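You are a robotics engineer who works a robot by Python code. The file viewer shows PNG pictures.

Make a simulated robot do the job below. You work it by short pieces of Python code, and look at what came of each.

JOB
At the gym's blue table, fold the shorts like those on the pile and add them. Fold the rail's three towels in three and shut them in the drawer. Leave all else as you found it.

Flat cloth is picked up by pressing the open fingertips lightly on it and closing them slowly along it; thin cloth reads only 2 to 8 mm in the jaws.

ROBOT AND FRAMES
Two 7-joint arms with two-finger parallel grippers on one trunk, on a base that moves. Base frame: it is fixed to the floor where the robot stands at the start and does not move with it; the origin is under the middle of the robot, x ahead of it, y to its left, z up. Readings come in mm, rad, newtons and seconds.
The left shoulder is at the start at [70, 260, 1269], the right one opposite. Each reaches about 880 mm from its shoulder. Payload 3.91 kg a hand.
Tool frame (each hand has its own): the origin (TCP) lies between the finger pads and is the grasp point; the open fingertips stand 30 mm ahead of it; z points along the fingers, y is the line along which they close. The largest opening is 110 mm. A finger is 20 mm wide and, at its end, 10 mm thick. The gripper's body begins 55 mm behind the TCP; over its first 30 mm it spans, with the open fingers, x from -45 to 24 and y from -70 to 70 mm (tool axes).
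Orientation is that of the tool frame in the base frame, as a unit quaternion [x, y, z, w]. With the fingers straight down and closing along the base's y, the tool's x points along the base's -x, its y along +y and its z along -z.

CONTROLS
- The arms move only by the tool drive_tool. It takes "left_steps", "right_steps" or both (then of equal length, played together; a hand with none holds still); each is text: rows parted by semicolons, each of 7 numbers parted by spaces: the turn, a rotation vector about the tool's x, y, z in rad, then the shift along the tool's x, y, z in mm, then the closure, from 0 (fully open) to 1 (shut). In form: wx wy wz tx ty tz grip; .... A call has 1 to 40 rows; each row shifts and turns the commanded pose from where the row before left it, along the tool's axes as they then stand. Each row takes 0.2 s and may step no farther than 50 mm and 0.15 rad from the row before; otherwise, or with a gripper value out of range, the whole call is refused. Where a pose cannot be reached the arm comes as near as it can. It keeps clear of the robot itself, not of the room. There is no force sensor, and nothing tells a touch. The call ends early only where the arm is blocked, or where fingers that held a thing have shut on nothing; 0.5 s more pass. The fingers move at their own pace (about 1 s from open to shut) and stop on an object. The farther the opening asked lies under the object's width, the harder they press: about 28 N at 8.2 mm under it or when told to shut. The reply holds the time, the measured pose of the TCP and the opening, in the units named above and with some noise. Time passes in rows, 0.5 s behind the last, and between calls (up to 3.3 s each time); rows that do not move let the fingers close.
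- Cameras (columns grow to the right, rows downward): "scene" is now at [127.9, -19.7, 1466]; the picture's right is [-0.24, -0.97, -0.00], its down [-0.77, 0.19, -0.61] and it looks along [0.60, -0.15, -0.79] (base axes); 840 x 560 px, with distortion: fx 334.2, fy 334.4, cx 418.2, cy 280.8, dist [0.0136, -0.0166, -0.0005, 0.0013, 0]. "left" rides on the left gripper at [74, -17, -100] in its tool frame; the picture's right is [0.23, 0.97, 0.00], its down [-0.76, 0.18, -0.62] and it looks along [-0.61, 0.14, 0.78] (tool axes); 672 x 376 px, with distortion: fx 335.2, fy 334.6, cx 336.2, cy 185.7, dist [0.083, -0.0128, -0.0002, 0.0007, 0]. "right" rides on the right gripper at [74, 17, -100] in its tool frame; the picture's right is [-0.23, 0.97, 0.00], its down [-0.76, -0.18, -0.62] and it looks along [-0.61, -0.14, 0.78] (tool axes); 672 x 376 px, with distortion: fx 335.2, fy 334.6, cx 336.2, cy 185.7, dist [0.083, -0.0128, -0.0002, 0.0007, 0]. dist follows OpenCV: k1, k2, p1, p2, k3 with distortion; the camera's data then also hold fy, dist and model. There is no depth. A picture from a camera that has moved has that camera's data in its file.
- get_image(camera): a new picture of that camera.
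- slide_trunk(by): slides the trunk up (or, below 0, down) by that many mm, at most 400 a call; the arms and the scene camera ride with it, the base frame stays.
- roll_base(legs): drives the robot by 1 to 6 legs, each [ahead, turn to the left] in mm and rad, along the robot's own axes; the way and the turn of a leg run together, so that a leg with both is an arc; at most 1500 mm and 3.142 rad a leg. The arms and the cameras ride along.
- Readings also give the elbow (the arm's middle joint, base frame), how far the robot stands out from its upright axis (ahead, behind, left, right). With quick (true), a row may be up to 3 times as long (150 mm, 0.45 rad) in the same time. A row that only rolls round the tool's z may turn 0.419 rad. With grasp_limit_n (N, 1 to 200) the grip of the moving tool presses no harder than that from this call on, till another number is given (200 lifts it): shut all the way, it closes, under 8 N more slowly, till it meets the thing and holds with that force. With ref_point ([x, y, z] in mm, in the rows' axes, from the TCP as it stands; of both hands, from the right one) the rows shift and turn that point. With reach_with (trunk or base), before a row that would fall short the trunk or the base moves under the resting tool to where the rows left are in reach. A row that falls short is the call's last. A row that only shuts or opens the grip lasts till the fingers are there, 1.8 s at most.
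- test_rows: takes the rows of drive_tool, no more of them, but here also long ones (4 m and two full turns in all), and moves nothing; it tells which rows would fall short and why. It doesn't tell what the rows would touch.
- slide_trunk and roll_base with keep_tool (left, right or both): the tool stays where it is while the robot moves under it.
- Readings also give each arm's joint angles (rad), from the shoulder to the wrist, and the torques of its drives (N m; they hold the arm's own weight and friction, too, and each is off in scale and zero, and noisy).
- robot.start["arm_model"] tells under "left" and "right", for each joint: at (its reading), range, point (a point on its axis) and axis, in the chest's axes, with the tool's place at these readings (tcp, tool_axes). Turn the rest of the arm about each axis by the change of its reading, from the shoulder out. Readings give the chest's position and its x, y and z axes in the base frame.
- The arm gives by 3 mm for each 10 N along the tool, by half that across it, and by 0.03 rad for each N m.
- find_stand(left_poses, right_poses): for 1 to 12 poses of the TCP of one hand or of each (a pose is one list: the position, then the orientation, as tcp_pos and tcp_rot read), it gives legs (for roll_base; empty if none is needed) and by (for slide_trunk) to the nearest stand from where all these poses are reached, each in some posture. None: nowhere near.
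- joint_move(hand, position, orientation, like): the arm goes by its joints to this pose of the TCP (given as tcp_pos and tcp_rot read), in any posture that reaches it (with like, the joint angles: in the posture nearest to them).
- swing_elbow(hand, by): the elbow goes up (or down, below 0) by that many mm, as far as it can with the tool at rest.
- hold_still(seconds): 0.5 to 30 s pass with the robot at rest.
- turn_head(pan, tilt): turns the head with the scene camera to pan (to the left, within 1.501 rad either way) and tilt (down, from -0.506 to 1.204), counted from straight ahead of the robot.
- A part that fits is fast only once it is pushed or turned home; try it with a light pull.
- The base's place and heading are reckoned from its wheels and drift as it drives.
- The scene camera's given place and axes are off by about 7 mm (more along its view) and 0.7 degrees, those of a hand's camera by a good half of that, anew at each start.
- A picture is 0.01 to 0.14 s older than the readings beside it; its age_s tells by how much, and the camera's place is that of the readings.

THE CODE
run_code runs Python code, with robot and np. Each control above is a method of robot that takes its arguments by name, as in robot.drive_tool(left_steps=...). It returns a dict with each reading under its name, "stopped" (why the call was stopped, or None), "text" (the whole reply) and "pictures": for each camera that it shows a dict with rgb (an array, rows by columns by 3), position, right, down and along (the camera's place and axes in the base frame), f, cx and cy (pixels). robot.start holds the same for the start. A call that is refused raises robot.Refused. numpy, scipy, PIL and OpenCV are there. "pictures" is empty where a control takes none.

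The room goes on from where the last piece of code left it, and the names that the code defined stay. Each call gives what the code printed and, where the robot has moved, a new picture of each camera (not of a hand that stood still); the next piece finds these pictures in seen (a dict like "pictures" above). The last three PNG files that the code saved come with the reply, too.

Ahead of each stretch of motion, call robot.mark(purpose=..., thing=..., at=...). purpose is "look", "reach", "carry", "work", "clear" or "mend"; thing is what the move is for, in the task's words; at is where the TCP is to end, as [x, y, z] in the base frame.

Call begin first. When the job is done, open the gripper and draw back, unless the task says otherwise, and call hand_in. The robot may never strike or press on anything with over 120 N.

Request:
begin()

```text
The code runs in /workdir/runs/start0.
t: 0.0
left_tcp_pos: [625.0, 45.5, 937.0]
left_tcp_rot: [0.0, 1.0, 0.0, 0.0]
left_opening: 110.0
left_joint angles: [0.787, -0.267, -0.258, 1.155, 0.0, -1.976, 0.368]
left_joint torques: [21.03, -7.68, 0.23, 7.96, 0.04, 0.06, -0.02]
left_elbow: [348.0, 153.0, 1034.0]
right_tcp_pos: [442.2, -376.3, 933.8]
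right_tcp_rot: [0.001, 1.0, -0.001, 0.0]
right_opening: 110.0
right_joint angles: [1.676, 0.955, -2.0, 2.0, -1.232, -0.087, 2.59]
right_joint torques: [22.09, -1.22, 6.75, 0.83, -0.08, -0.09, -0.07]
right_elbow: [312.0, -553.0, 1281.0]
trunk travel left (down, up): [-779.0, 161.0]
robot x, y, heading: [0.0, 2.1, 0.003]
stands out: [670.0, 280.0, 330.0, 630.0]
chest position: [0.2, -0.3, 1268.6]
chest axes: [[1.0, 0.0, -0.0002], [0.0, 1.0, 0.0002], [0.0002, -0.0002, 1.0]]
head pan, tilt: [-0.244, 0.909]
at 0 s; pictures: scene, right, left
```

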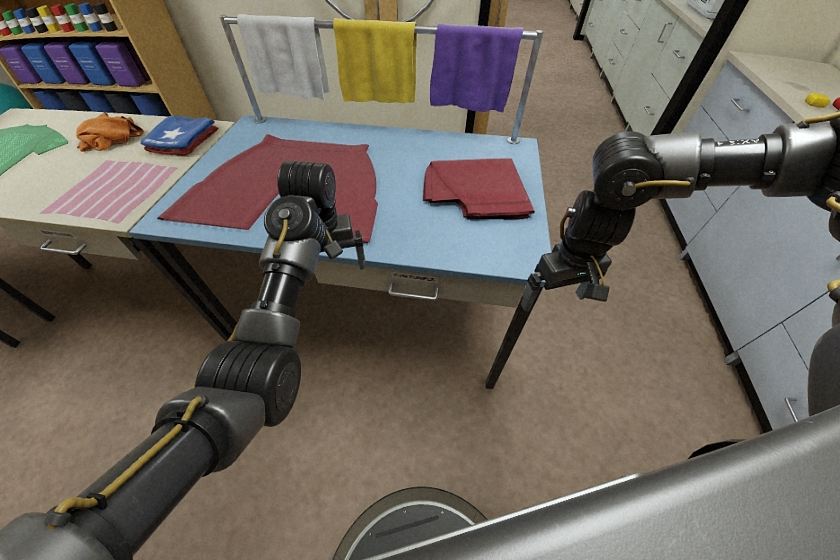

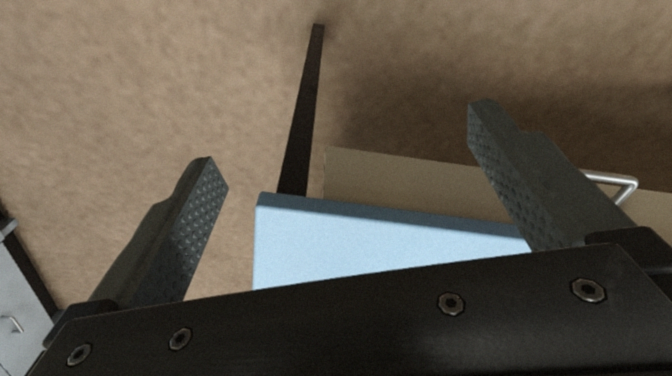

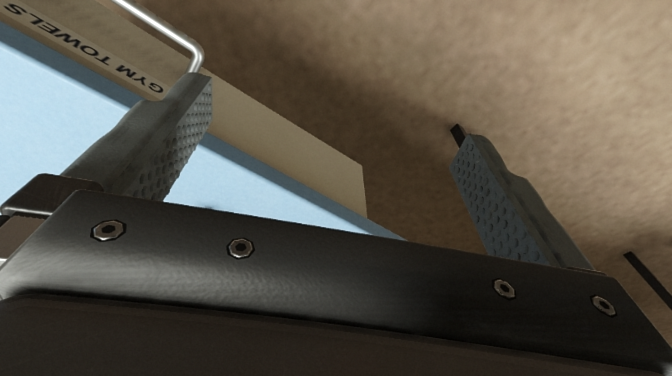

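```python
import numpy as np, cv2, json
from PIL import Image
print(robot.start.keys())
for k,v in robot.start['pictures'].items():
    print(k,{a:(b if a!='rgb' else b.shape) for a,b in v.items()})
print(json.dumps(robot.start['arm_model'],default=str))
S0=robot.start['pictures']['scene']
im=Image.fromarray(S0['rgb'])
im.crop((110,0,590,320)).resize((1680,1120),Image.LANCZOS).save('s0.png')
print([m for m in dir(robot) if not m.startswith('_')])
```

```text
dict_keys(['stopped', 'text', 't', 'left_tcp_pos', 'left_tcp_rot', 'left_opening', 'left_joint angles', 'left_joint torques', 'left_elbow', 'right_tcp_pos', 'right_tcp_rot', 'right_opening', 'right_joint angles', 'right_joint torques', 'right_elbow', 'trunk travel left (down, up)', 'robot x, y, heading', 'stands out', 'chest position', 'chest axes', 'head pan, tilt', 'pictures', 'arm_model'])
scene {'position': array([ 127.9,  -19.7, 1466. ]), 'right': array([-2.427e-01, -9.701e-01, -2.000e-04]), 'down': array([-0.7652,  0.1915, -0.6147]), 'along': array([ 0.5964, -0.149 , -0.7888]), 'f': 334.2, 'cx': 418.2, 'cy': 280.8, 'fy': 334.4, 'dist': array([ 0.0136, -0.0166, -0.0005,  0.0013,  0.    ]), 'model': 'radial', 'age_s': 0.036, 'rgb': (560, 840, 3)}
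right {'position': array([ 369.1, -358.8, 1033.5]), 'right': array([2.270e-01, 9.739e-01, 2.000e-04]), 'down': array([ 0.7612, -0.1775,  0.6238]), 'along': array([ 0.6076, -0.1414, -0.7815]), 'f': 335.2, 'cx': 336.2, 'cy': 185.7, 'fy': 334.6, 'dist': array([ 0.083 , -0.0128, -0.0002,  0.0007,  0.    ]), 'model': 'radial', 'age_s': 0.053, 'rgb': (376, 672, 3)}
left {'position': array([ 552.1,   28.4, 1036.9]), 'right': array([-0.23  ,  0.9732,  0.0013]), 'down': array([0.7608, 0.1789, 0.6238]), 'along': array([ 0.6069,  0.1445, -0.7816]), 'f': 335.2, 'cx': 336.2, 'cy': 185.7, 'fy': 334.6, 'dist': array([ 0.083 , -0.0128, -0.0002,  0.0007,  0.    ]), 'model': 'radial', 'age_s': 0.043, 'rgb': (376, 672, 3)}
{"left": {"at": [0.78627, -0.26686, -0.25848, 1.15523, 0.0007, -1.97589, 0.36879], "range": [[-1.15192, 2.96706], [-0.40143, 2.56563], [-2.56563, 2.56563], [0.03491, 2.51327], [-1.46608, 1.46608], [-2.00713, 2.00713], [-3.00197, 3.00197]], "point": [[69.8, 188.1, 0.0], [69.8, 260.4, 0.0], [147.3, 230.5, -77.3], [347.9, 153.0, -235.1], [558.1, 71.5, -172.0], [624.6, 45.9, -141.4], [624.6, 45.9, -196.4]], "axis": [[0.0, -1.0, 0.0002], [0.7063, 0.0002, 0.7079], [-0.6829, 0.2638, 0.6812], [-0.3609, -0.9326, -0.0007], [-0.3683, 0.1419, 0.9188], [-0.3603, -0.9328, -0.0004], [-0.0007, -0.0001, 1.0]], "slides": [false, false, false, false, false, false, false], "tcp": [624.7, 45.9, -331.4], "tool_axes": [[-1.0, -0.0003, -0.0007], [-0.0003, 1.0, 0.0001], [0.0007, 0.0001, -1.0]]}, "right": {"at": [1.67517, 0.9547, -2.00067, 1.99927, -1.23185, -0.08709, 2.59024], "range": [[-1.15192, 2.96706], [-0.40143, 2.56563], [-2.56563, 2.56563], [0.03491, 2.51327], [-1.46608, 1.46608], [-2.00713, 2.00713], [-3.00197, 3.00197]], "point": [[69.8, -187.5, 0.1], [69.8, -259.9, 0.1], [135.0, -352.5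, 7.0], [311.5, -552.4, 12.6], [447.2, -379.1, -67.1], [441.6, -375.7, -144.4], [441.7, -375.7, -199.4]], "axis": [[0.0, -1.0, 0.0002], [0.1043, -0.0002, -0.9945], [0.5747, -0.8161, 0.0604], [0.2435, 0.2411, 0.9395], [0.8474, -0.524, -0.0852], [0.5259, 0.8505, -0.0006], [0.0012, -0.0014, -1.0]], "slides": [false, false, false, false, false, false, false], "tcp": [441.8, -375.9, -334.4], "tool_axes": [[-1.0, 0.0024, -0.0012], [0.0024, 1.0, -0.0014], [0.0012, -0.0014, -1.0]]}}
['Refused', 'start']
at 0 s; pictures: s0.png
```

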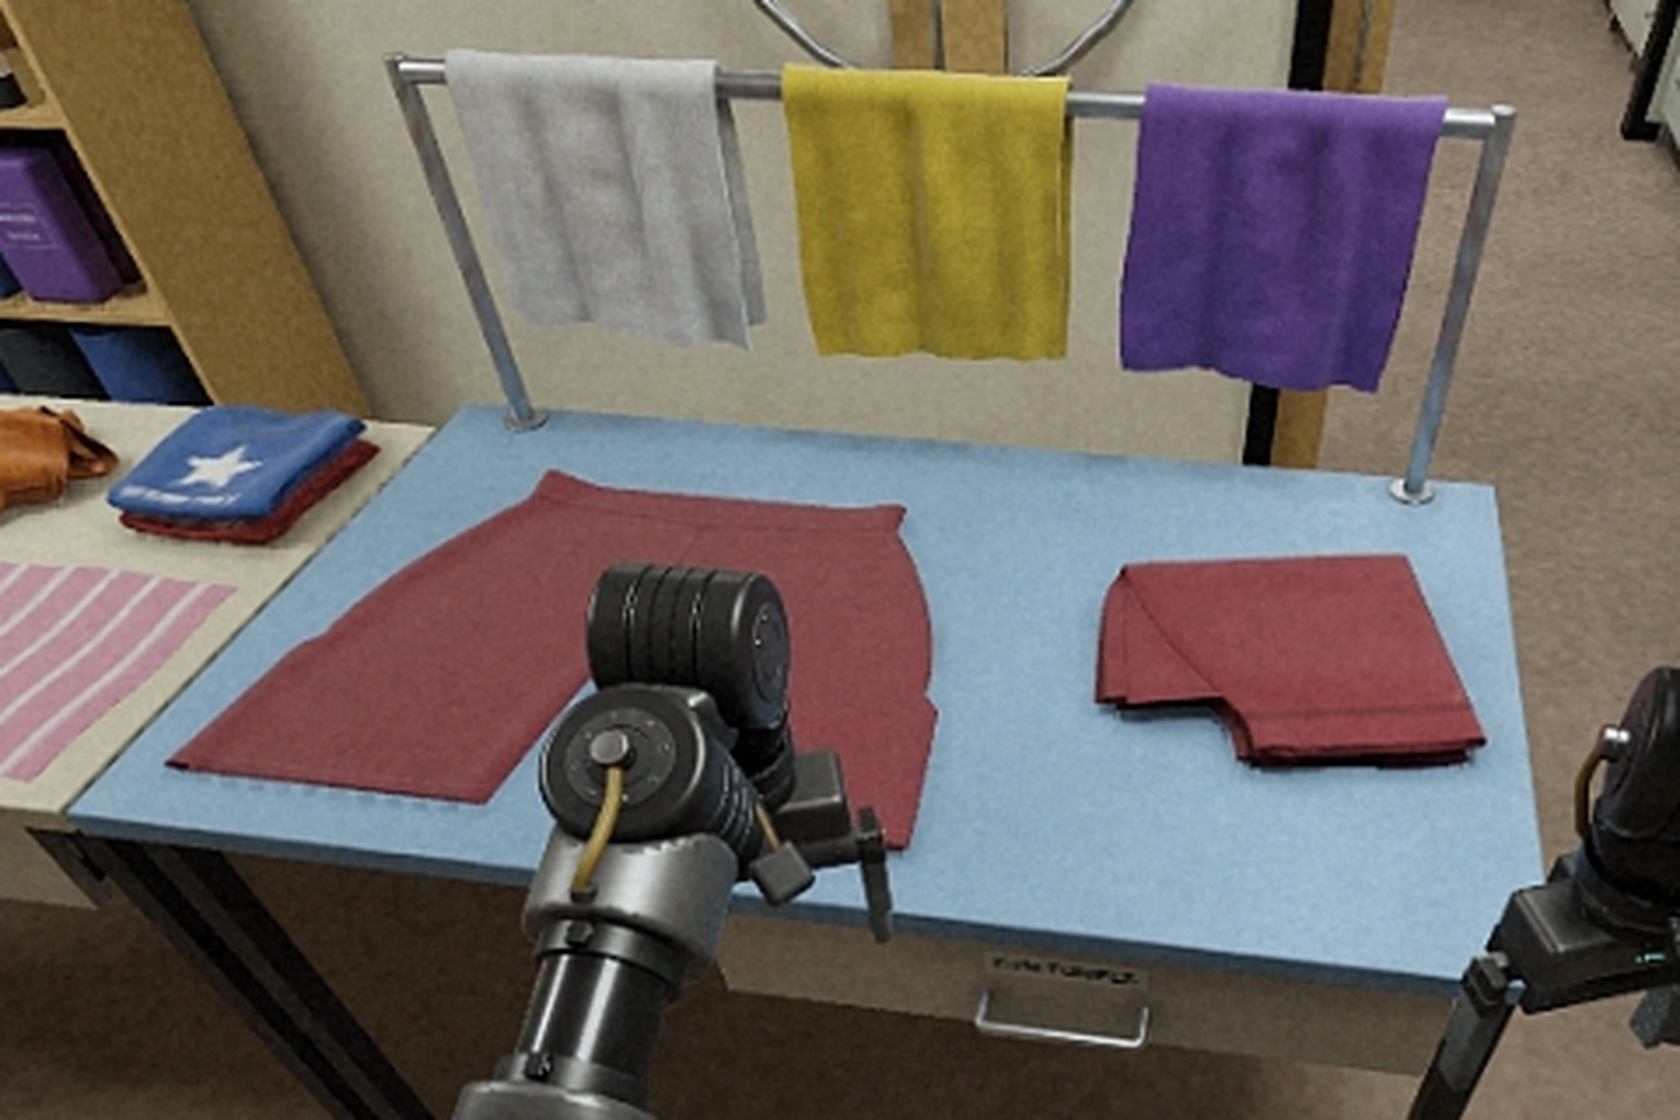

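```python
from scipy.spatial.transform import Rotation as Rot
np.set_printoptions(precision=1,suppress=True,linewidth=160)
def K_(c): return np.array([[c['f'],0,c['cx']],[0,c.get('fy',c['f']),c['cy']],[0,0,1.]])
def Rc(c):
    R=np.array([c['right'],c['down'],c['along']]).T
    U,_,Vt=np.linalg.svd(R); return U@Vt
def ray(c,u,v):
    p=cv2.undistortPoints(np.array([[[u,v]]],float),K_(c),np.array(c['dist'],float))[0,0]
    d=Rc(c)@np.array([p[0],p[1],1.]); return np.array(c['position'],float),d/np.linalg.norm(d)
def onz(c,u,v,z):
    o,d=ray(c,u,v); return o+d*(z-o[2])/d[2]
def onplane(c,u,v,p0,n):
    o,d=ray(c,u,v); return o+d*(np.dot(np.array(p0)-o,n)/np.dot(d,n))
def proj(c,P):
    P=np.atleast_2d(np.array(P,float)); q=(P-c['position'])@Rc(c)
    uv,_=cv2.projectPoints(q,np.zeros(3),np.zeros(3),K_(c),np.array(c['dist'],float)); return uv[:,0]
def tri(*obs):
    A=np.zeros((3,3));b=np.zeros(3);rs=[]
    for c,u,v in obs:
        o,d=ray(c,u,v);M=np.eye(3)-np.outer(d,d);A+=M;b+=M@o;rs.append((o,M))
    X=np.linalg.solve(A,b); return X,[round(float(np.linalg.norm(M@(X-o))),1) for o,M in rs]
def crop(c,box,s,name,grid=None):
    im=Image.fromarray(c['rgb']).crop(box); im=im.resize((int(im.width*s),int(im.height*s)),Image.BICUBIC)
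    a=np.array(im)
    if grid:
        for x in range((box[0]//grid+1)*grid,box[2],grid):
            X=int((x-box[0]+.5)*s); cv2.line(a,(X,0),(X,12),(255,255,0),1); cv2.putText(a,str(x),(X-12,24),0,0.4,(255,255,0),1)
        for y in range((box[1]//grid+1)*grid,box[3],grid):
            Y=int((y-box[1]+.5)*s); cv2.line(a,(0,Y),(12,Y),(255,255,0),1); cv2.putText(a,str(y),(14,Y+4),0,0.4,(255,255,0),1)
    Image.fromarray(a).save(name)
def ortho(c,z,xr,yr,s=1.0,name=None,grid=50):
    xs=np.arange(xr[1],xr[0],-1/s); ys=np.arange(yr[1],yr[0],-1/s)
    X,Y=np.meshgrid(xs,ys,indexing='ij'); P=np.stack([X.ravel(),Y.ravel(),np.full(X.size,z)],1)
    uv=proj(c,P).reshape(X.shape+(2,)).astype(np.float32)
    q=((P-c['position'])@Rc(c)); bad=((q[:,2]<=1)|(np.hypot(q[:,0],q[:,1])>1.7*q[:,2])).reshape(X.shape)
    a=cv2.remap(c['rgb'],uv[...,0],uv[...,1],cv2.INTER_CUBIC); a[bad]=0
    if name:
        b=a.copy()
        if grid:
            o=b.copy()
            for x in range(int(np.ceil(xr[0]/grid))*grid,int(xr[1]),grid):
                r=int(round((xr[1]-x)*s)); cv2.line(o,(0,r),(b.shape[1],r),(255,255,255),1)
            for y in range(int(np.ceil(yr[0]/grid))*grid,int(yr[1]),grid):
                r=int(round((yr[1]-y)*s)); cv2.line(o,(r,0),(r,b.shape[0]),(255,255,255),1)
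            b=cv2.addWeighted(b,.75,o,.25,0)
            for x in range(int(np.ceil(xr[0]/grid))*grid,int(xr[1]),grid):
                r=int(round((xr[1]-x)*s)); cv2.putText(b,str(x),(2,r-2),0,0.45,(255,255,0),1)
            for y in range(int(np.ceil(yr[0]/grid))*grid,int(yr[1]),grid):
                r=int(round((yr[1]-y)*s)); cv2.putText(b,str(y),(r+2,12),0,0.45,(255,255,0),1)
        Image.fromarray(b).save(name)
    return a
L0=robot.start['pictures']['left'];R0=robot.start['pictures']['right']
crop(S0,(400,135,570,310),7,'a.png',10)
crop(R0,(230,130,672,280),3.5,'b.png',20)
crop(L0,(0,0,420,250),3.5,'c.png',20)
```

```text
at 0 s; pictures: a.png, b.png, c.png
```

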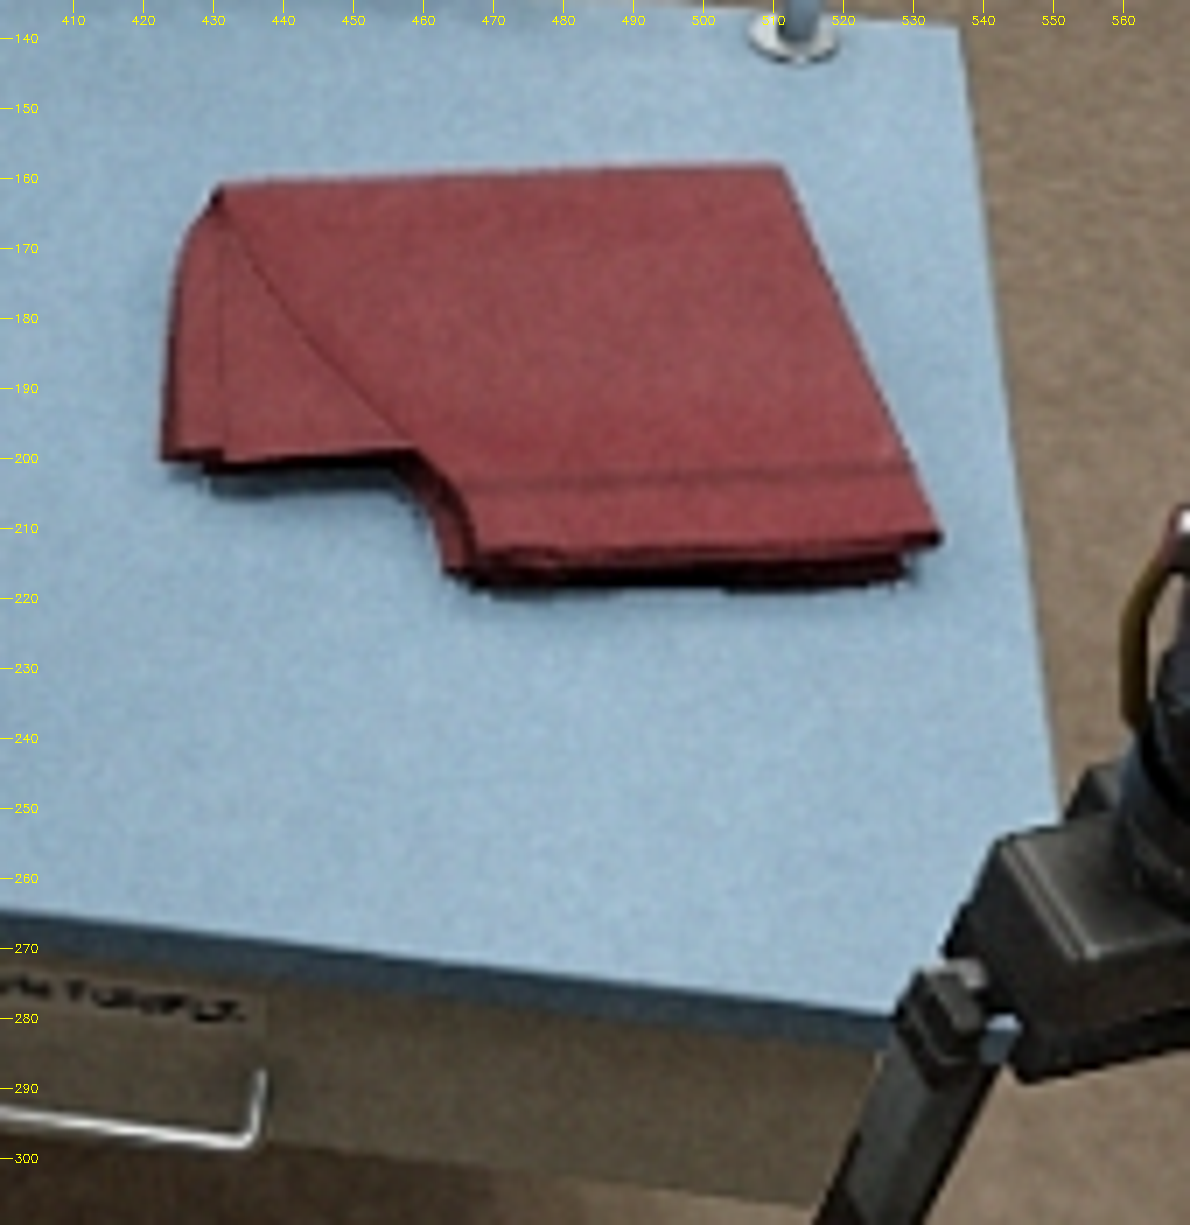

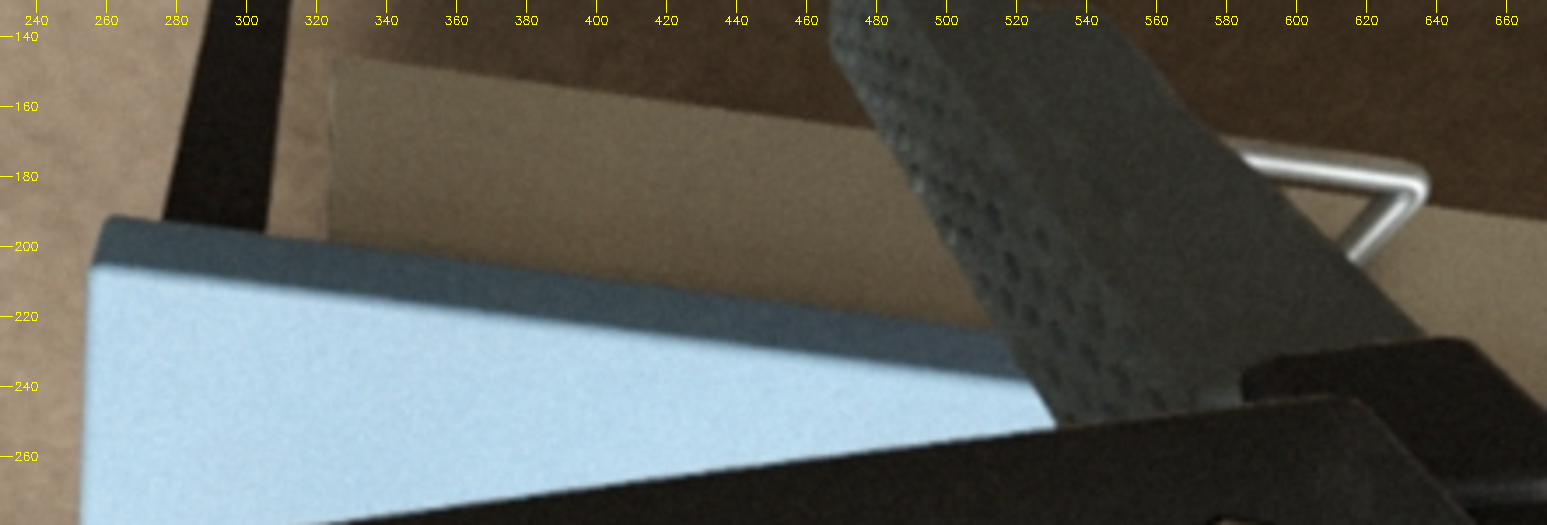

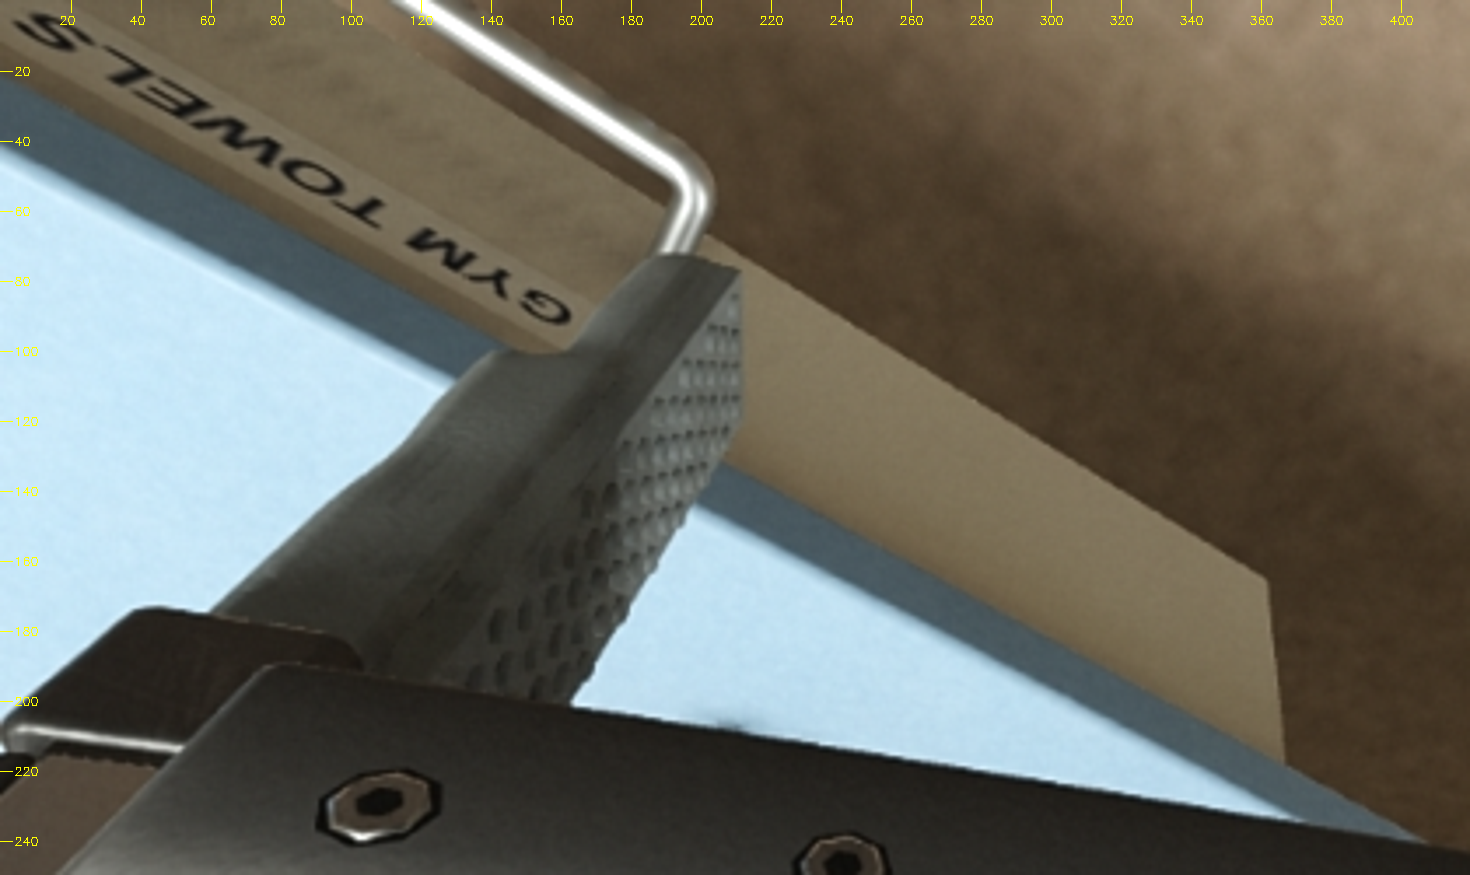

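```python
for z in (700,720,740,760,780,800):
    pts=[onz(R0,255,205.5,z),onz(R0,520,237.5,z),onz(L0,0,43,z),onz(L0,128,110,z),onz(L0,200,146,z),onz(L0,370,233,z),onz(S0,400,264.5,z),onz(S0,525,279,z),onz(S0,131,231,z),onz(S0,536.5,138.5,z),onz(S0,550.5,250,z),onz(S0,243,115.5,z)]
    print(z,[tuple(np.round(p[:2]).astype(int)) for p in pts])
print(tri((R0,634,182),(L0,198,52),(S0,390,291)))
print(tri((R0,634,182),(L0,198,52)))
print(tri((L0,362,165),(S0,318,283)))
```

```text
700 [(np.int64(637), np.int64(-532)), (np.int64(779), np.int64(-188)), (np.int64(722), np.int64(-246)), (np.int64(764), np.int64(-148)), (np.int64(792), np.int64(-77)), (np.int64(888), np.int64(158)), (np.int64(781), np.int64(-126)), (np.int64(638), np.int64(-468)), (np.int64(1138), np.int64(704)), (np.int64(1339), np.int64(-849)), (np.int64(725), np.int64(-594)), (np.int64(1865), np.int64(398))]
720 [(np.int64(621), np.int64(-522)), (np.int64(754), np.int64(-198)), (np.int64(712), np.int64(-229)), (np.int64(752), np.int64(-138)), (np.int64(778), np.int64(-70)), (np.int64(868), np.int64(151)), (np.int64(764), np.int64(-123)), (np.int64(625), np.int64(-456)), (np.int64(1112), np.int64(685)), (np.int64(1307), np.int64(-827)), (np.int64(709), np.int64(-579)), (np.int64(1820), np.int64(387))]
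740 [(np.int64(605), np.int64(-511)), (np.int64(730), np.int64(-208)), (np.int64(702), np.int64(-213)), (np.int64(739), np.int64(-127)), (np.int64(764), np.int64(-64)), (np.int64(848), np.int64(143)), (np.int64(747), np.int64(-121)), (np.int64(611), np.int64(-444)), (np.int64(1085), np.int64(666)), (np.int64(1275), np.int64(-805)), (np.int64(694), np.int64(-564)), (np.int64(1774), np.int64(376))]
760 [(np.int64(589), np.int64(-501)), (np.int64(705), np.int64(-219)), (np.int64(692), np.int64(-197)), (np.int64(726), np.int64(-117)), (np.int64(750), np.int64(-58)), (np.int64(828), np.int64(135)), (np.int64(730), np.int64(-118)), (np.int64(598), np.int64(-432)), (np.int64(1059), np.int64(647)), (np.int64(1244), np.int64(-784)), (np.int64(678), np.int64(-549)), (np.int64(1729), np.int64(365))]
780 [(np.int64(573), np.int64(-490)), (np.int64(680), np.int64(-229)), (np.int64(682), np.int64(-181)), (np.int64(714), np.int64(-106)), (np.int64(735), np.int64(-52)), (np.int64(808), np.int64(128)), (np.int64(713), np.int64(-115)), (np.int64(585), np.int64(-421)), (np.int64(1032), np.int64(628)), (np.int64(1212), np.int64(-762)), (np.int64(663), np.int64(-534)), (np.int64(1683), np.int64(355))]
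800 [(np.int64(556), np.int64(-480)), (np.int64(656), np.int64(-239)), (np.int64(671), np.int64(-164)), (np.int64(701), np.int64(-96)), (np.int64(721), np.int64(-45)), (np.int64(788), np.int64(120)), (np.int64(696), np.int64(-112)), (np.int64(571), np.int64(-409)), (np.int64(1006), np.int64(609)), (np.int64(1181), np.int64(-740)), (np.int64(647), np.int64(-519)), (np.int64(1638), np.int64(344))]
(array([687.3, -77.2, 707.3]), [7.3, 6.1, 1.4])
(array([687.8, -77.1, 707.9]), [6.6, 6.6])
(array([800.5, 124.5, 662.1]), [1.0, 1.0])
at 0 s; pictures: none, as the robot has not moved
```

```python
for z in range(750,815,5):
    pts=np.array([onz(R0,255,205.5,z),onz(R0,520,237.5,z),onz(L0,0,43,z),onz(L0,128,110,z),onz(L0,200,146,z),onz(L0,370,233,z),onz(S0,400,264.5,z),onz(S0,525,279,z),onz(S0,131,231,z)])[:,:2]
    m=pts.mean(0);U,s,Vt=np.linalg.svd(pts-m);print(z,(pts-m)@Vt[1],np.degrees(np.arctan2(Vt[1][1],Vt[1][0])),m@Vt[1])
ortho(S0,780,(450,1800),(-900,800),0.8,'o.png',100);
```

```text
750 [-14.4 -14.1   8.2   6.7   7.6   9.1   2.5   4.   -9.5] 157.5339782336051 -730.2876770599556
755 [-13.9 -13.6   7.8   6.4   7.3   8.8   2.5   4.   -9.3] 157.52691844038642 -726.0822448951096
760 [-13.5 -13.1   7.5   6.1   7.    8.5   2.5   4.   -9.1] 157.51937546381336 -721.8754243038474
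765 [-13.  -12.6   7.2   5.8   6.7   8.2   2.5   3.9  -8.9] 157.5113333711992 -717.6671868329302
770 [-12.5 -12.1   6.9   5.6   6.5   7.9   2.5   3.9  -8.6] 157.5027758514648 -713.457503760702
775 [-12.1 -11.6   6.6   5.3   6.2   7.7   2.6   3.8  -8.4] 157.49368621622972 -709.2463461238957
780 [-11.6 -11.1   6.3   5.    5.9   7.4   2.6   3.8  -8.2] 157.4840474019504 -705.0336847473633
785 [-11.2 -10.6   6.    4.7   5.6   7.1   2.6   3.7  -7.9] 157.47384197319977 -700.8194902769326
790 [-10.8 -10.2   5.7   4.5   5.3   6.8   2.6   3.7  -7.7] 157.4630521271896 -696.6037332155934
795 [-10.3  -9.7   5.3   4.2   5.1   6.6   2.6   3.6  -7.4] 157.45165969964023 -692.3863839632254
800 [-9.9 -9.2  5.   3.9  4.8  6.3  2.7  3.6 -7.2] 157.43964617210892 -688.1674128600949
805 [-9.5 -8.7  4.7  3.7  4.5  6.   2.7  3.5 -6.9] 157.42699268089265 -683.9467902343467
810 [-9.  -8.3  4.4  3.4  4.2  5.7  2.7  3.5 -6.6] 157.41368002762613 -679.7244864537262
at 0 s; pictures: o.png
```

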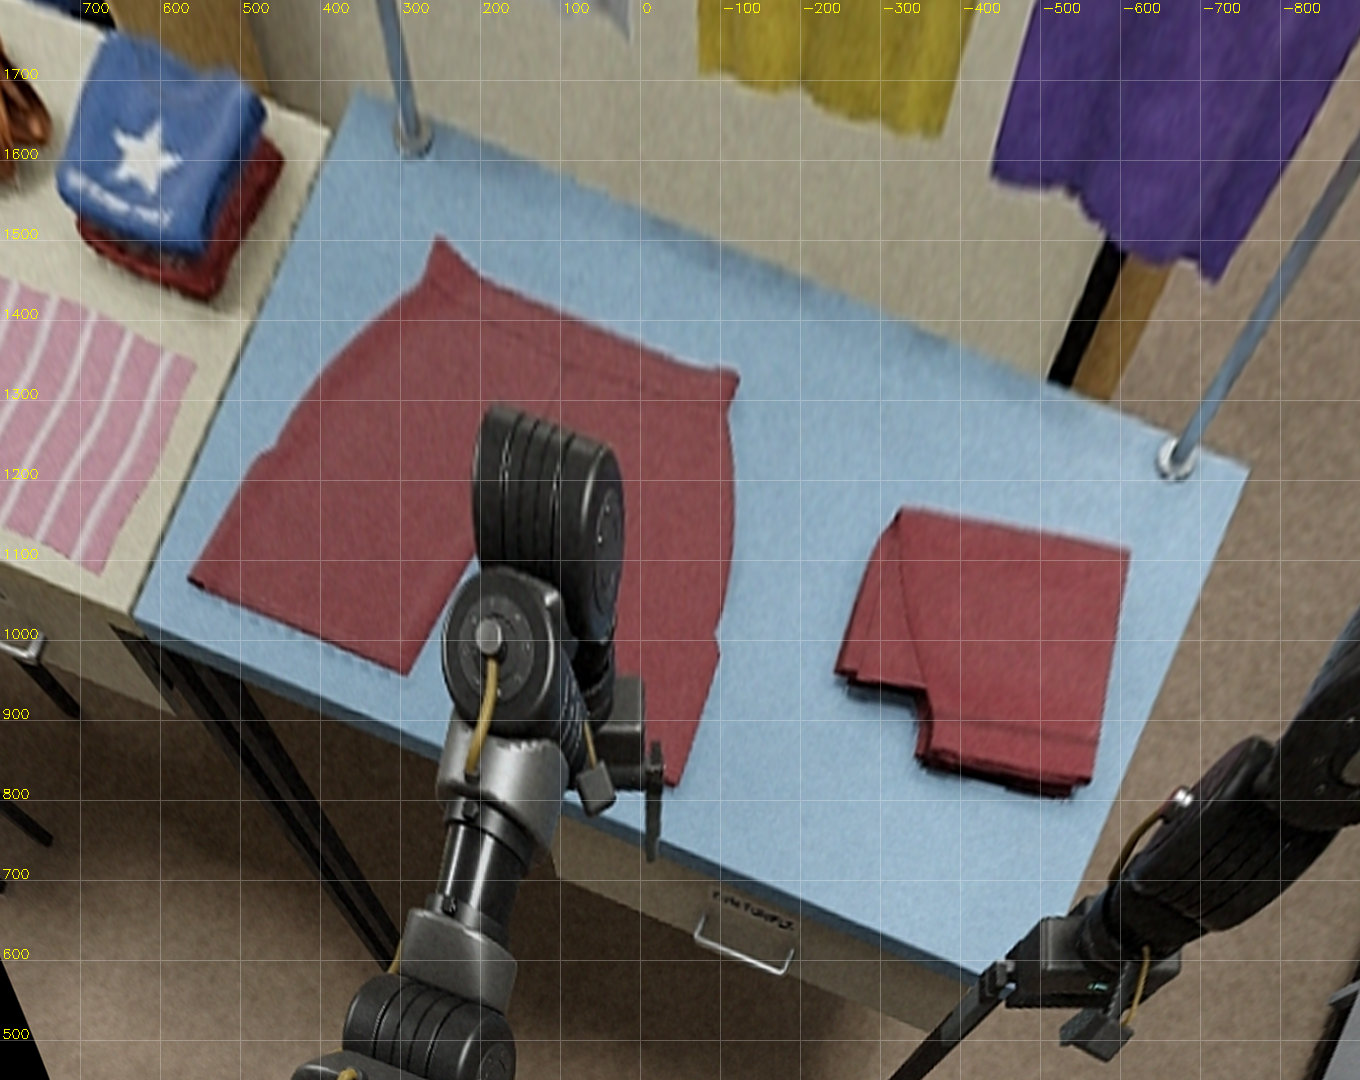

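```python
from scipy.optimize import least_squares
AM=robot.start['arm_model']
def fk(h,q,full=False):
    m=AM[h];R=np.eye(3);t=np.zeros(3);pts=[]
    for i in range(7):
        a=np.array(m['axis'][i]);a/=np.linalg.norm(a);p=np.array(m['point'][i])
        pts.append(R@p+t)
        Ri=Rot.from_rotvec(a*(q[i]-m['at'][i])).as_matrix()
        t=t+R@(p-Ri@p);R=R@Ri
    T=np.array(m['tool_axes']).T
    if full: return R@np.array(m['tcp'])+t,R@T,np.array(pts)
    return R@np.array(m['tcp'])+t,R@T
for h in('left','right'):
    p,R,pts=fk(h,np.zeros(7),True);print(h,p,R.round(2),pts)
# base outline
for z in (200,250,300,350,400):
    print(z,[round(float(np.linalg.norm(onz(S0,u,v,z)[:2]))) for u,v in((334,558),(360,513),(415,487),(460,496),(486,518))])
for z in (1300,1330,1360): print(z,onz(S0,375,558,z),onz(S0,835,406,z))
th=np.radians(-22.5);eu=np.array([np.cos(th),np.sin(th),0]);ev=np.array([-np.sin(th),np.cos(th),0]);O=eu*705
def uv(P): P=np.array(P)-O; return np.array([P@eu,P@ev,P[2]])
for nm,(a,b) in dict(railL=(223,19),railR=(540,35),gTL=(238,16),gTR=(314,19),gBL=(259,92),gBR=(324,99),yTL=(334,21),yTR=(416,24),yBL=(344,101),yBR=(414,102),pTL=(438,26),pTR=(523,30),pBL=(430,105),pBR=(504,111)).items():
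    print(nm,uv(onplane(S0,a,b,O+eu*(686 if 'B' not in nm else 672),eu)))
crop(S0,(210,0,560,150),4.5,'a.png',10)
```

```text
left [  70.   260.3 -878. ] [[-1. -0.  0.]
 [-0.  1. -0.]
 [-0. -0. -1.]] [[  69.8  188.1    0. ]
 [  69.8  260.4   -0. ]
 [  69.9  260.4 -113.5]
 [ 100.9  260.4 -378.4]
 [  70.   260.3 -610.5]
 [  70.   260.3 -688. ]
 [  69.9  260.3 -743. ]]
right [  69.9 -260.2 -877.9] [[-1. -0.  0.]
 [-0.  1. -0.]
 [-0. -0. -1.]] [[  69.8 -187.5    0.1]
 [  69.8 -259.9    0.1]
 [  69.8 -259.9 -113.3]
 [ 100.9 -260.  -378.3]
 [  70.  -260.  -610.3]
 [  69.9 -260.1 -687.9]
 [  69.9 -260.2 -742.9]]
200 [274, 278, 270, 273, 271]
250 [265, 271, 264, 266, 264]
300 [257, 264, 259, 260, 256]
350 [248, 257, 253, 254, 249]
400 [240, 250, 248, 247, 242]
1300 [ 127.1   -2.3 1300. ] [ 126.6 -232.4 1300. ]
1330 [ 127.2   -5.4 1330. ] [ 126.8 -194.  1330. ]
1360 [ 127.4   -8.6 1360. ] [ 127.  -155.5 1360. ]
railL [ 686.   881.2 1124.3]
railR [ 686.  -157.1 1118.3]
gTL [ 686.   822.8 1133.9]
gTR [ 686.   559.9 1133.1]
gBL [672.  833.2 899.6]
gBR [672.  576.9 890. ]
yTL [ 686.   493.5 1130. ]
yTR [ 686.   226.7 1131.5]
yBL [672.  499.4 887.7]
yBR [672.  232.9 901.3]
pTL [ 686.   157.2 1128.9]
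pTR [ 686.  -103.5 1128.9]
pBL [672.  173.8 894.5]
pBR [672.  -93.7 890.9]
at 0 s; pictures: a.png
```

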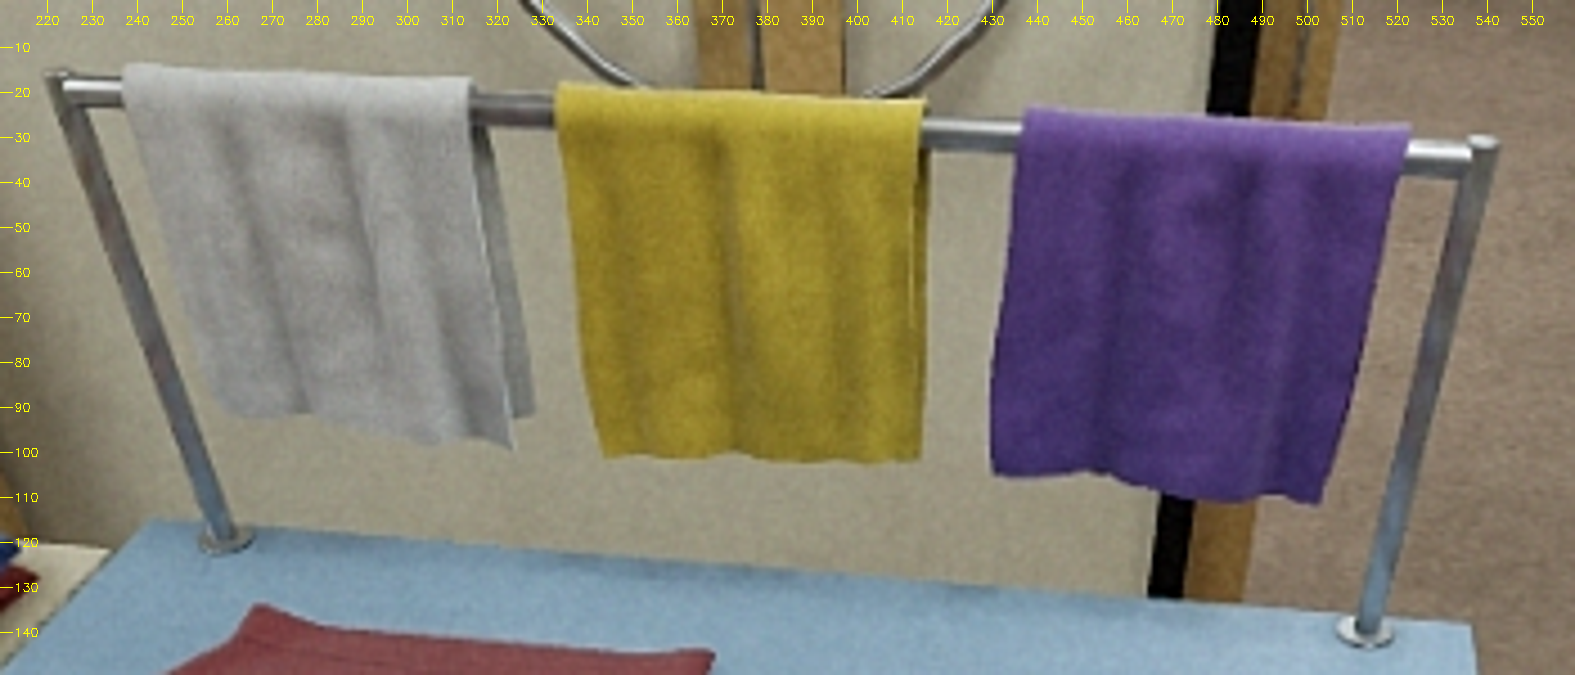

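```python
import time
LIM={h:np.array(AM[h]['range']) for h in AM}
AX={h:np.array([np.array(a)/np.linalg.norm(a) for a in AM[h]['axis']]) for h in AM}
PT={h:np.array(AM[h]['point']) for h in AM}
def _rot(a,t):
    K=np.array([[0,-a[2],a[1]],[a[2],0,-a[0]],[-a[1],a[0],0]]);return np.eye(3)+np.sin(t)*K+(1-np.cos(t))*K@K
def fkj(h,q):
    m=AM[h];R=np.eye(3);t=np.zeros(3);pts=[];ax=[]
    for i in range(7):
        a=AX[h][i];p=PT[h][i];pts.append(R@p+t);ax.append(R@a)
        Ri=_rot(a,q[i]-m['at'][i]);t=t+R@(p-Ri@p);R=R@Ri
    P=R@np.array(m['tcp'])+t;pts=np.array(pts);ax=np.array(ax)
    J=np.vstack([np.cross(ax,P-pts).T,200*ax.T])
    return P,R@np.array(m['tool_axes']).T,J,pts
def ik(h,P,R,q0,it=60,mar=0.05):
    q=np.array(q0,float);lo=LIM[h][:,0]+mar;hi=LIM[h][:,1]-mar;mid=(lo+hi)/2
    for k in range(it):
        p,r,J,pts=fkj(h,q)
        e=np.r_[P-p,200*Rot.from_matrix(R@r.T).as_rotvec()];n=np.linalg.norm(e)
        if n<0.3: break
        if n>80: e*=80/n
        W=np.ones(7)
        for _ in range(3):
            Jw=J*W;dq=W*(Jw.T@np.linalg.solve(Jw@Jw.T+100*np.eye(6),e))
            bad=((q+dq<lo)&(dq<0)|(q+dq>hi)&(dq>0))&(W>0.5)
            if not bad.any():break
            W[bad]=0.05
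        q=np.clip(q+dq,lo,hi)
    return q,n,pts
def Rz(a): return _rot(np.array([0,0,1.]),a)
def Ry(a): return _rot(np.array([0,1.,0]),a)
def Rx(a): return _rot(np.array([1.,0,0]),a)
RD=np.diag([-1.,1,-1])
def tool(yaw=0,pitch=0,roll=0):
    """degrees, table axes: fingers down closing along v; pitch>0 fingers point to +u (after yaw); roll>0 fingers point to +v (world)"""
    return Rx(np.radians(roll))@Rz(np.radians(yaw))@Ry(-np.radians(pitch))@RD
print(tool(0,30).round(2),tool(0,0,30).round(2))
Q0={'left':np.array(robot.start['left_joint angles']),'right':np.array(robot.start['right_joint angles'])}
SEEDS={'left':[np.array([1.676,0.955,2.0,2.0,1.232,-0.087,-2.59]),Q0['left'],np.array([0.6,0.6,-0.5,1.2,0.3,-1.3,0])]}
SEEDS['right']=[s*np.array([1,1,-1,1,-1,1,-1]) for s in SEEDS['left']]
for h in AM:
  for s in SEEDS[h]:
    p,r,J,pts=fkj(h,s);print(h,p,r[:,2].round(2),r[:,0].round(2),pts[3])
```

```text
[[-0.9  0.   0.5]
 [ 0.   1.   0. ]
 [-0.5  0.  -0.9]] [[-1.   0.   0. ]
 [ 0.   0.9  0.5]
 [ 0.   0.5 -0.9]]
left [ 106.7  615.  -369.5] [ 0.1 -0.1 -1. ] [ 0.3 -0.9  0.1] [265.6 585.6   7.7]
left [ 624.9   45.9 -331. ] [ 0.  0. -1.] [-1.  0. -0.] [ 348.1  153.  -234.9]
left [ 652.5  574.4 -378.1] [ 0.4  0.7 -0.7] [-0.9  0.1 -0.4] [ 273.4  461.8 -249.3]
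right [ 442.  -375.7 -333.9] [ 0. -0. -1.] [-1.  0. -0.] [ 311.4 -552.5   12.8]
right [ 640.4 -125.6 -346.5] [-0.1  0.4 -0.9] [-0.9 -0.4 -0.1] [ 351.  -167.8 -237.8]
right [ 586.9 -743.8 -282. ] [ 0.5 -0.5 -0.8] [-0.8  0.2 -0.6] [ 263.9 -485.9 -235.2]
at 0 s; pictures: none, as the robot has not moved
```

```python
for h in AM:
    p,r,J,pts=fkj(h,np.zeros(7));print(h,(J[3:]/200).T.round(1).tolist())
```

```text
left [[0.0, -1.0, 0.0], [1.0, 0.0, 0.0], [-0.0, 0.0, 1.0], [0.0, -1.0, 0.0], [1.0, 0.0, 0.0], [0.0, -1.0, 0.0], [-0.0, 0.0, 1.0]]
right [[0.0, -1.0, 0.0], [-1.0, -0.0, -0.0], [0.0, -0.0, -1.0], [0.0, -1.0, 0.0], [-1.0, -0.0, -0.0], [-0.0, -1.0, 0.0], [0.0, -0.0, -1.0]]
at 0 s; pictures: none, as the robot has not moved
```

```python
def segd(a,b,c,d):
    s=np.linspace(0,1,8)[:,None];A=a+(b-a)*s;B=c+(d-c)*s
    return np.linalg.norm(A[:,None]-B[None],axis=2).min()
def caps(h,q):
    p,r,J,pts=fkj(h,q)
    return [(pts[1],pts[3],55),(pts[3],pts[4],50),(pts[4],pts[5],50),(pts[5],p-70*r[:,2],60),(p-70*r[:,2],p+20*r[:,2],35),(p+r@np.array([74,0,-100]),p+r@np.array([40,0,-100]),30)]
def armclear(ql,qr):
    return min(segd(a,b,c,d)-r1-r2 for a,b,r1 in caps('left',ql) for c,d,r2 in caps('right',qr))
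def trunkclear(h,q):
    m=1e9
    for a,b,r in caps(h,q)[1:]:
        A=a+(b-a)*np.linspace(0,1,6)[:,None]
        d=np.maximum(np.maximum(np.array([-150,-190,-280])-A,A-np.array([127,190,80])),0)
        m=min(m,np.linalg.norm(d,axis=1).min()-r)
    return m
SD=[np.array(s) for s in ([1.676,0.955,-2.0,2.0,-1.232,-0.087,2.59],[0.787,-0.267,-0.258,1.155,0,-1.976,0.368],[0.9,0.5,-0.9,1.2,-0.6,-1.2,0.8],[1.3,0.6,-1.5,1.3,-1.0,-0.5,1.5],[0.3,0.4,-0.6,1.6,-0.5,-1.6,0.5],[1.0,0.1,-1.0,0.9,-0.8,-1.0,0.5])]
def sols(h,P,R,st):
    u0,v0,psi,zc=st;Q=Rz(-np.radians(psi));out=[]
    for s in SD:
        q,n,pts=ik(h,Q@(np.array(P)-[u0,v0,zc]),Q@R,s,it=40)
        if n<1.5: out.append(q)
    return out
def pair(st,PL,RL,PR,RR):
    a=sols('left',PL,RL,st);b=sols('right',PR,RR,st)
    if not a or not b: return 'L%d R%d'%(len(a),len(b))
    best=max((min(armclear(x,y),trunkclear('left',x),trunkclear('right',y)),i,j) for i,x in enumerate(a) for j,y in enumerate(b))
    return 'clr %d elb %.2f %.2f'%(best[0],a[best[1]][3],b[best[2]][3])
t0=time.time()
for v0 in (620,700):
  for psi in (-40,-25,-10):
    for zc in (1150,1250):
        st=(-190,v0,psi,zc)
        print(st,'| start',pair(st,(555,415,806),tool(-25,30),(90,295,810),tool(0,0)),'| mid',pair(st,(560,604,960),tool(-10,30,-10),(100,604,1040),tool(0,0,-10)),'| end',pair(st,(565,790,815),tool(0,30,-30),(95,905,820),tool(0,0,-25)),'| lag',pair(st,(565,790,815),tool(0,30,-30),(100,760,920),tool(0,0,-15)))
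print(time.time()-t0)
```

```text
(-190, 620, -40, 1150) | start clr 209 elb 1.25 1.94 | mid L2 R0 | end L6 R0 | lag L6 R0
(-190, 620, -40, 1250) | start clr 217 elb 1.10 1.75 | mid L6 R0 | end L6 R0 | lag L6 R0
(-190, 620, -25, 1150) | start clr 167 elb 0.87 2.21 | mid L6 R0 | end L6 R0 | lag L6 R0
(-190, 620, -25, 1250) | start clr 176 elb 0.58 1.99 | mid L6 R0 | end L6 R0 | lag L6 R0
(-190, 620, -10, 1150) | start L0 R0 | mid L6 R0 | end L6 R0 | lag L6 R0
(-190, 620, -10, 1250) | start L0 R2 | mid L6 R0 | end L6 R0 | lag L6 R0
(-190, 700, -40, 1150) | start clr 261 elb 0.87 1.84 | mid L6 R0 | end L6 R0 | lag L6 R0
(-190, 700, -40, 1250) | start clr 267 elb 0.66 1.66 | mid L6 R0 | end L6 R0 | lag L6 R0
(-190, 700, -25, 1150) | start clr 217 elb 0.27 2.12 | mid L6 R0 | end L6 R0 | lag L6 R0
(-190, 700, -25, 1250) | start L0 R2 | mid L6 R0 | end L6 R0 | lag L6 R0
(-190, 700, -10, 1150) | start L0 R2 | mid L6 R0 | end L6 R0 | lag L6 R0
(-190, 700, -10, 1250) | start L0 R2 | mid L6 R0 | end L6 R0 | lag L6 R0
3.570711612701416
at 0 s; pictures: none, as the robot has not moved
```

```python
rng=np.random.default_rng(0)
def rsols(h,P,R,n=14):
    out=[]
    seeds=SD+[np.array([rng.uniform(-.5,2),rng.uniform(-.3,1.5),rng.uniform(-2.3,0.5),rng.uniform(.5,2.3),rng.uniform(-1.2,1.2),rng.uniform(-1.8,.5),rng.uniform(-2,2.5)]) for _ in range(n-6)]
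    for s in seeds:
        q,e,pts=ik(h,np.array(P,float),R,s,it=35,mar=0.03)
        if e<1.5: out.append(q)
    return out
t0=time.time()
ys=list(range(-500,301,100))
for dz in (-250,-350,-460,-600):
    print('dz',dz,ys)
    for x in (250,330,410,500,600,700):
        row=[]
        for y in ys:
            s=rsols('right',(x,y,dz),tool(0,0),10)
            row.append('%4d'%max(trunkclear('right',q) for q in s) if s else '   .')
        print(x,' '.join(row))
print(time.time()-t0)
```

```text
dz -250 [-500, -400, -300, -200, -100, 0, 100, 200, 300]
250  273    .    .    .    .    .    .    .    .
330  305  216    .    .    .    .    .    .    .
410  343  266    .    .  178    .  178    .    .
500  361  335  288  269    .    .  217    .    .
600  337  328  318  300  281  259    .    .    .
700  313  306  290  276  266  249    .    .    .
dz -350 [-500, -400, -300, -200, -100, 0, 100, 200, 300]
250  273    .    .    .    .    .    .    .    .
330  305  216    .   99    .    .   98    .    .
410  343  266  206    .    .    .    .    .    .
500  363  335  288  269  269    .  241    .    .
600  336  331  318  301  281  258    .    .    .
700    .  299  285  272  256    .    .    .    .
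dz -460 [-500, -400, -300, -200, -100, 0, 100, 200, 300]
250  273  183  105   20   63    .   17    .    .
330  310  229  157    .    .    .   41    .    .
410  352  276  219  194    .   54  194    .    .
500  351  340  298  279  278  247  207    .    .
600  317  316  304  286  267  223    .    .    .
700    .    .  261  246    .    .    .    .    .
dz -600 [-500, -400, -300, -200, -100, 0, 100, 200, 300]
250  297  215  150  119  118  118  104    .    .
330  332  259  204  181  181  179  136    .    .
410  334  313  270  250  232  192  148    .    .
500  305  299  282  258  230  199    .    .    .
600    .  240  230  214  189    .    .    .    .
700    .    .    .    .    .    .    .    .    .
14.236878395080566
at 0 s; pictures: none, as the robot has not moved
```

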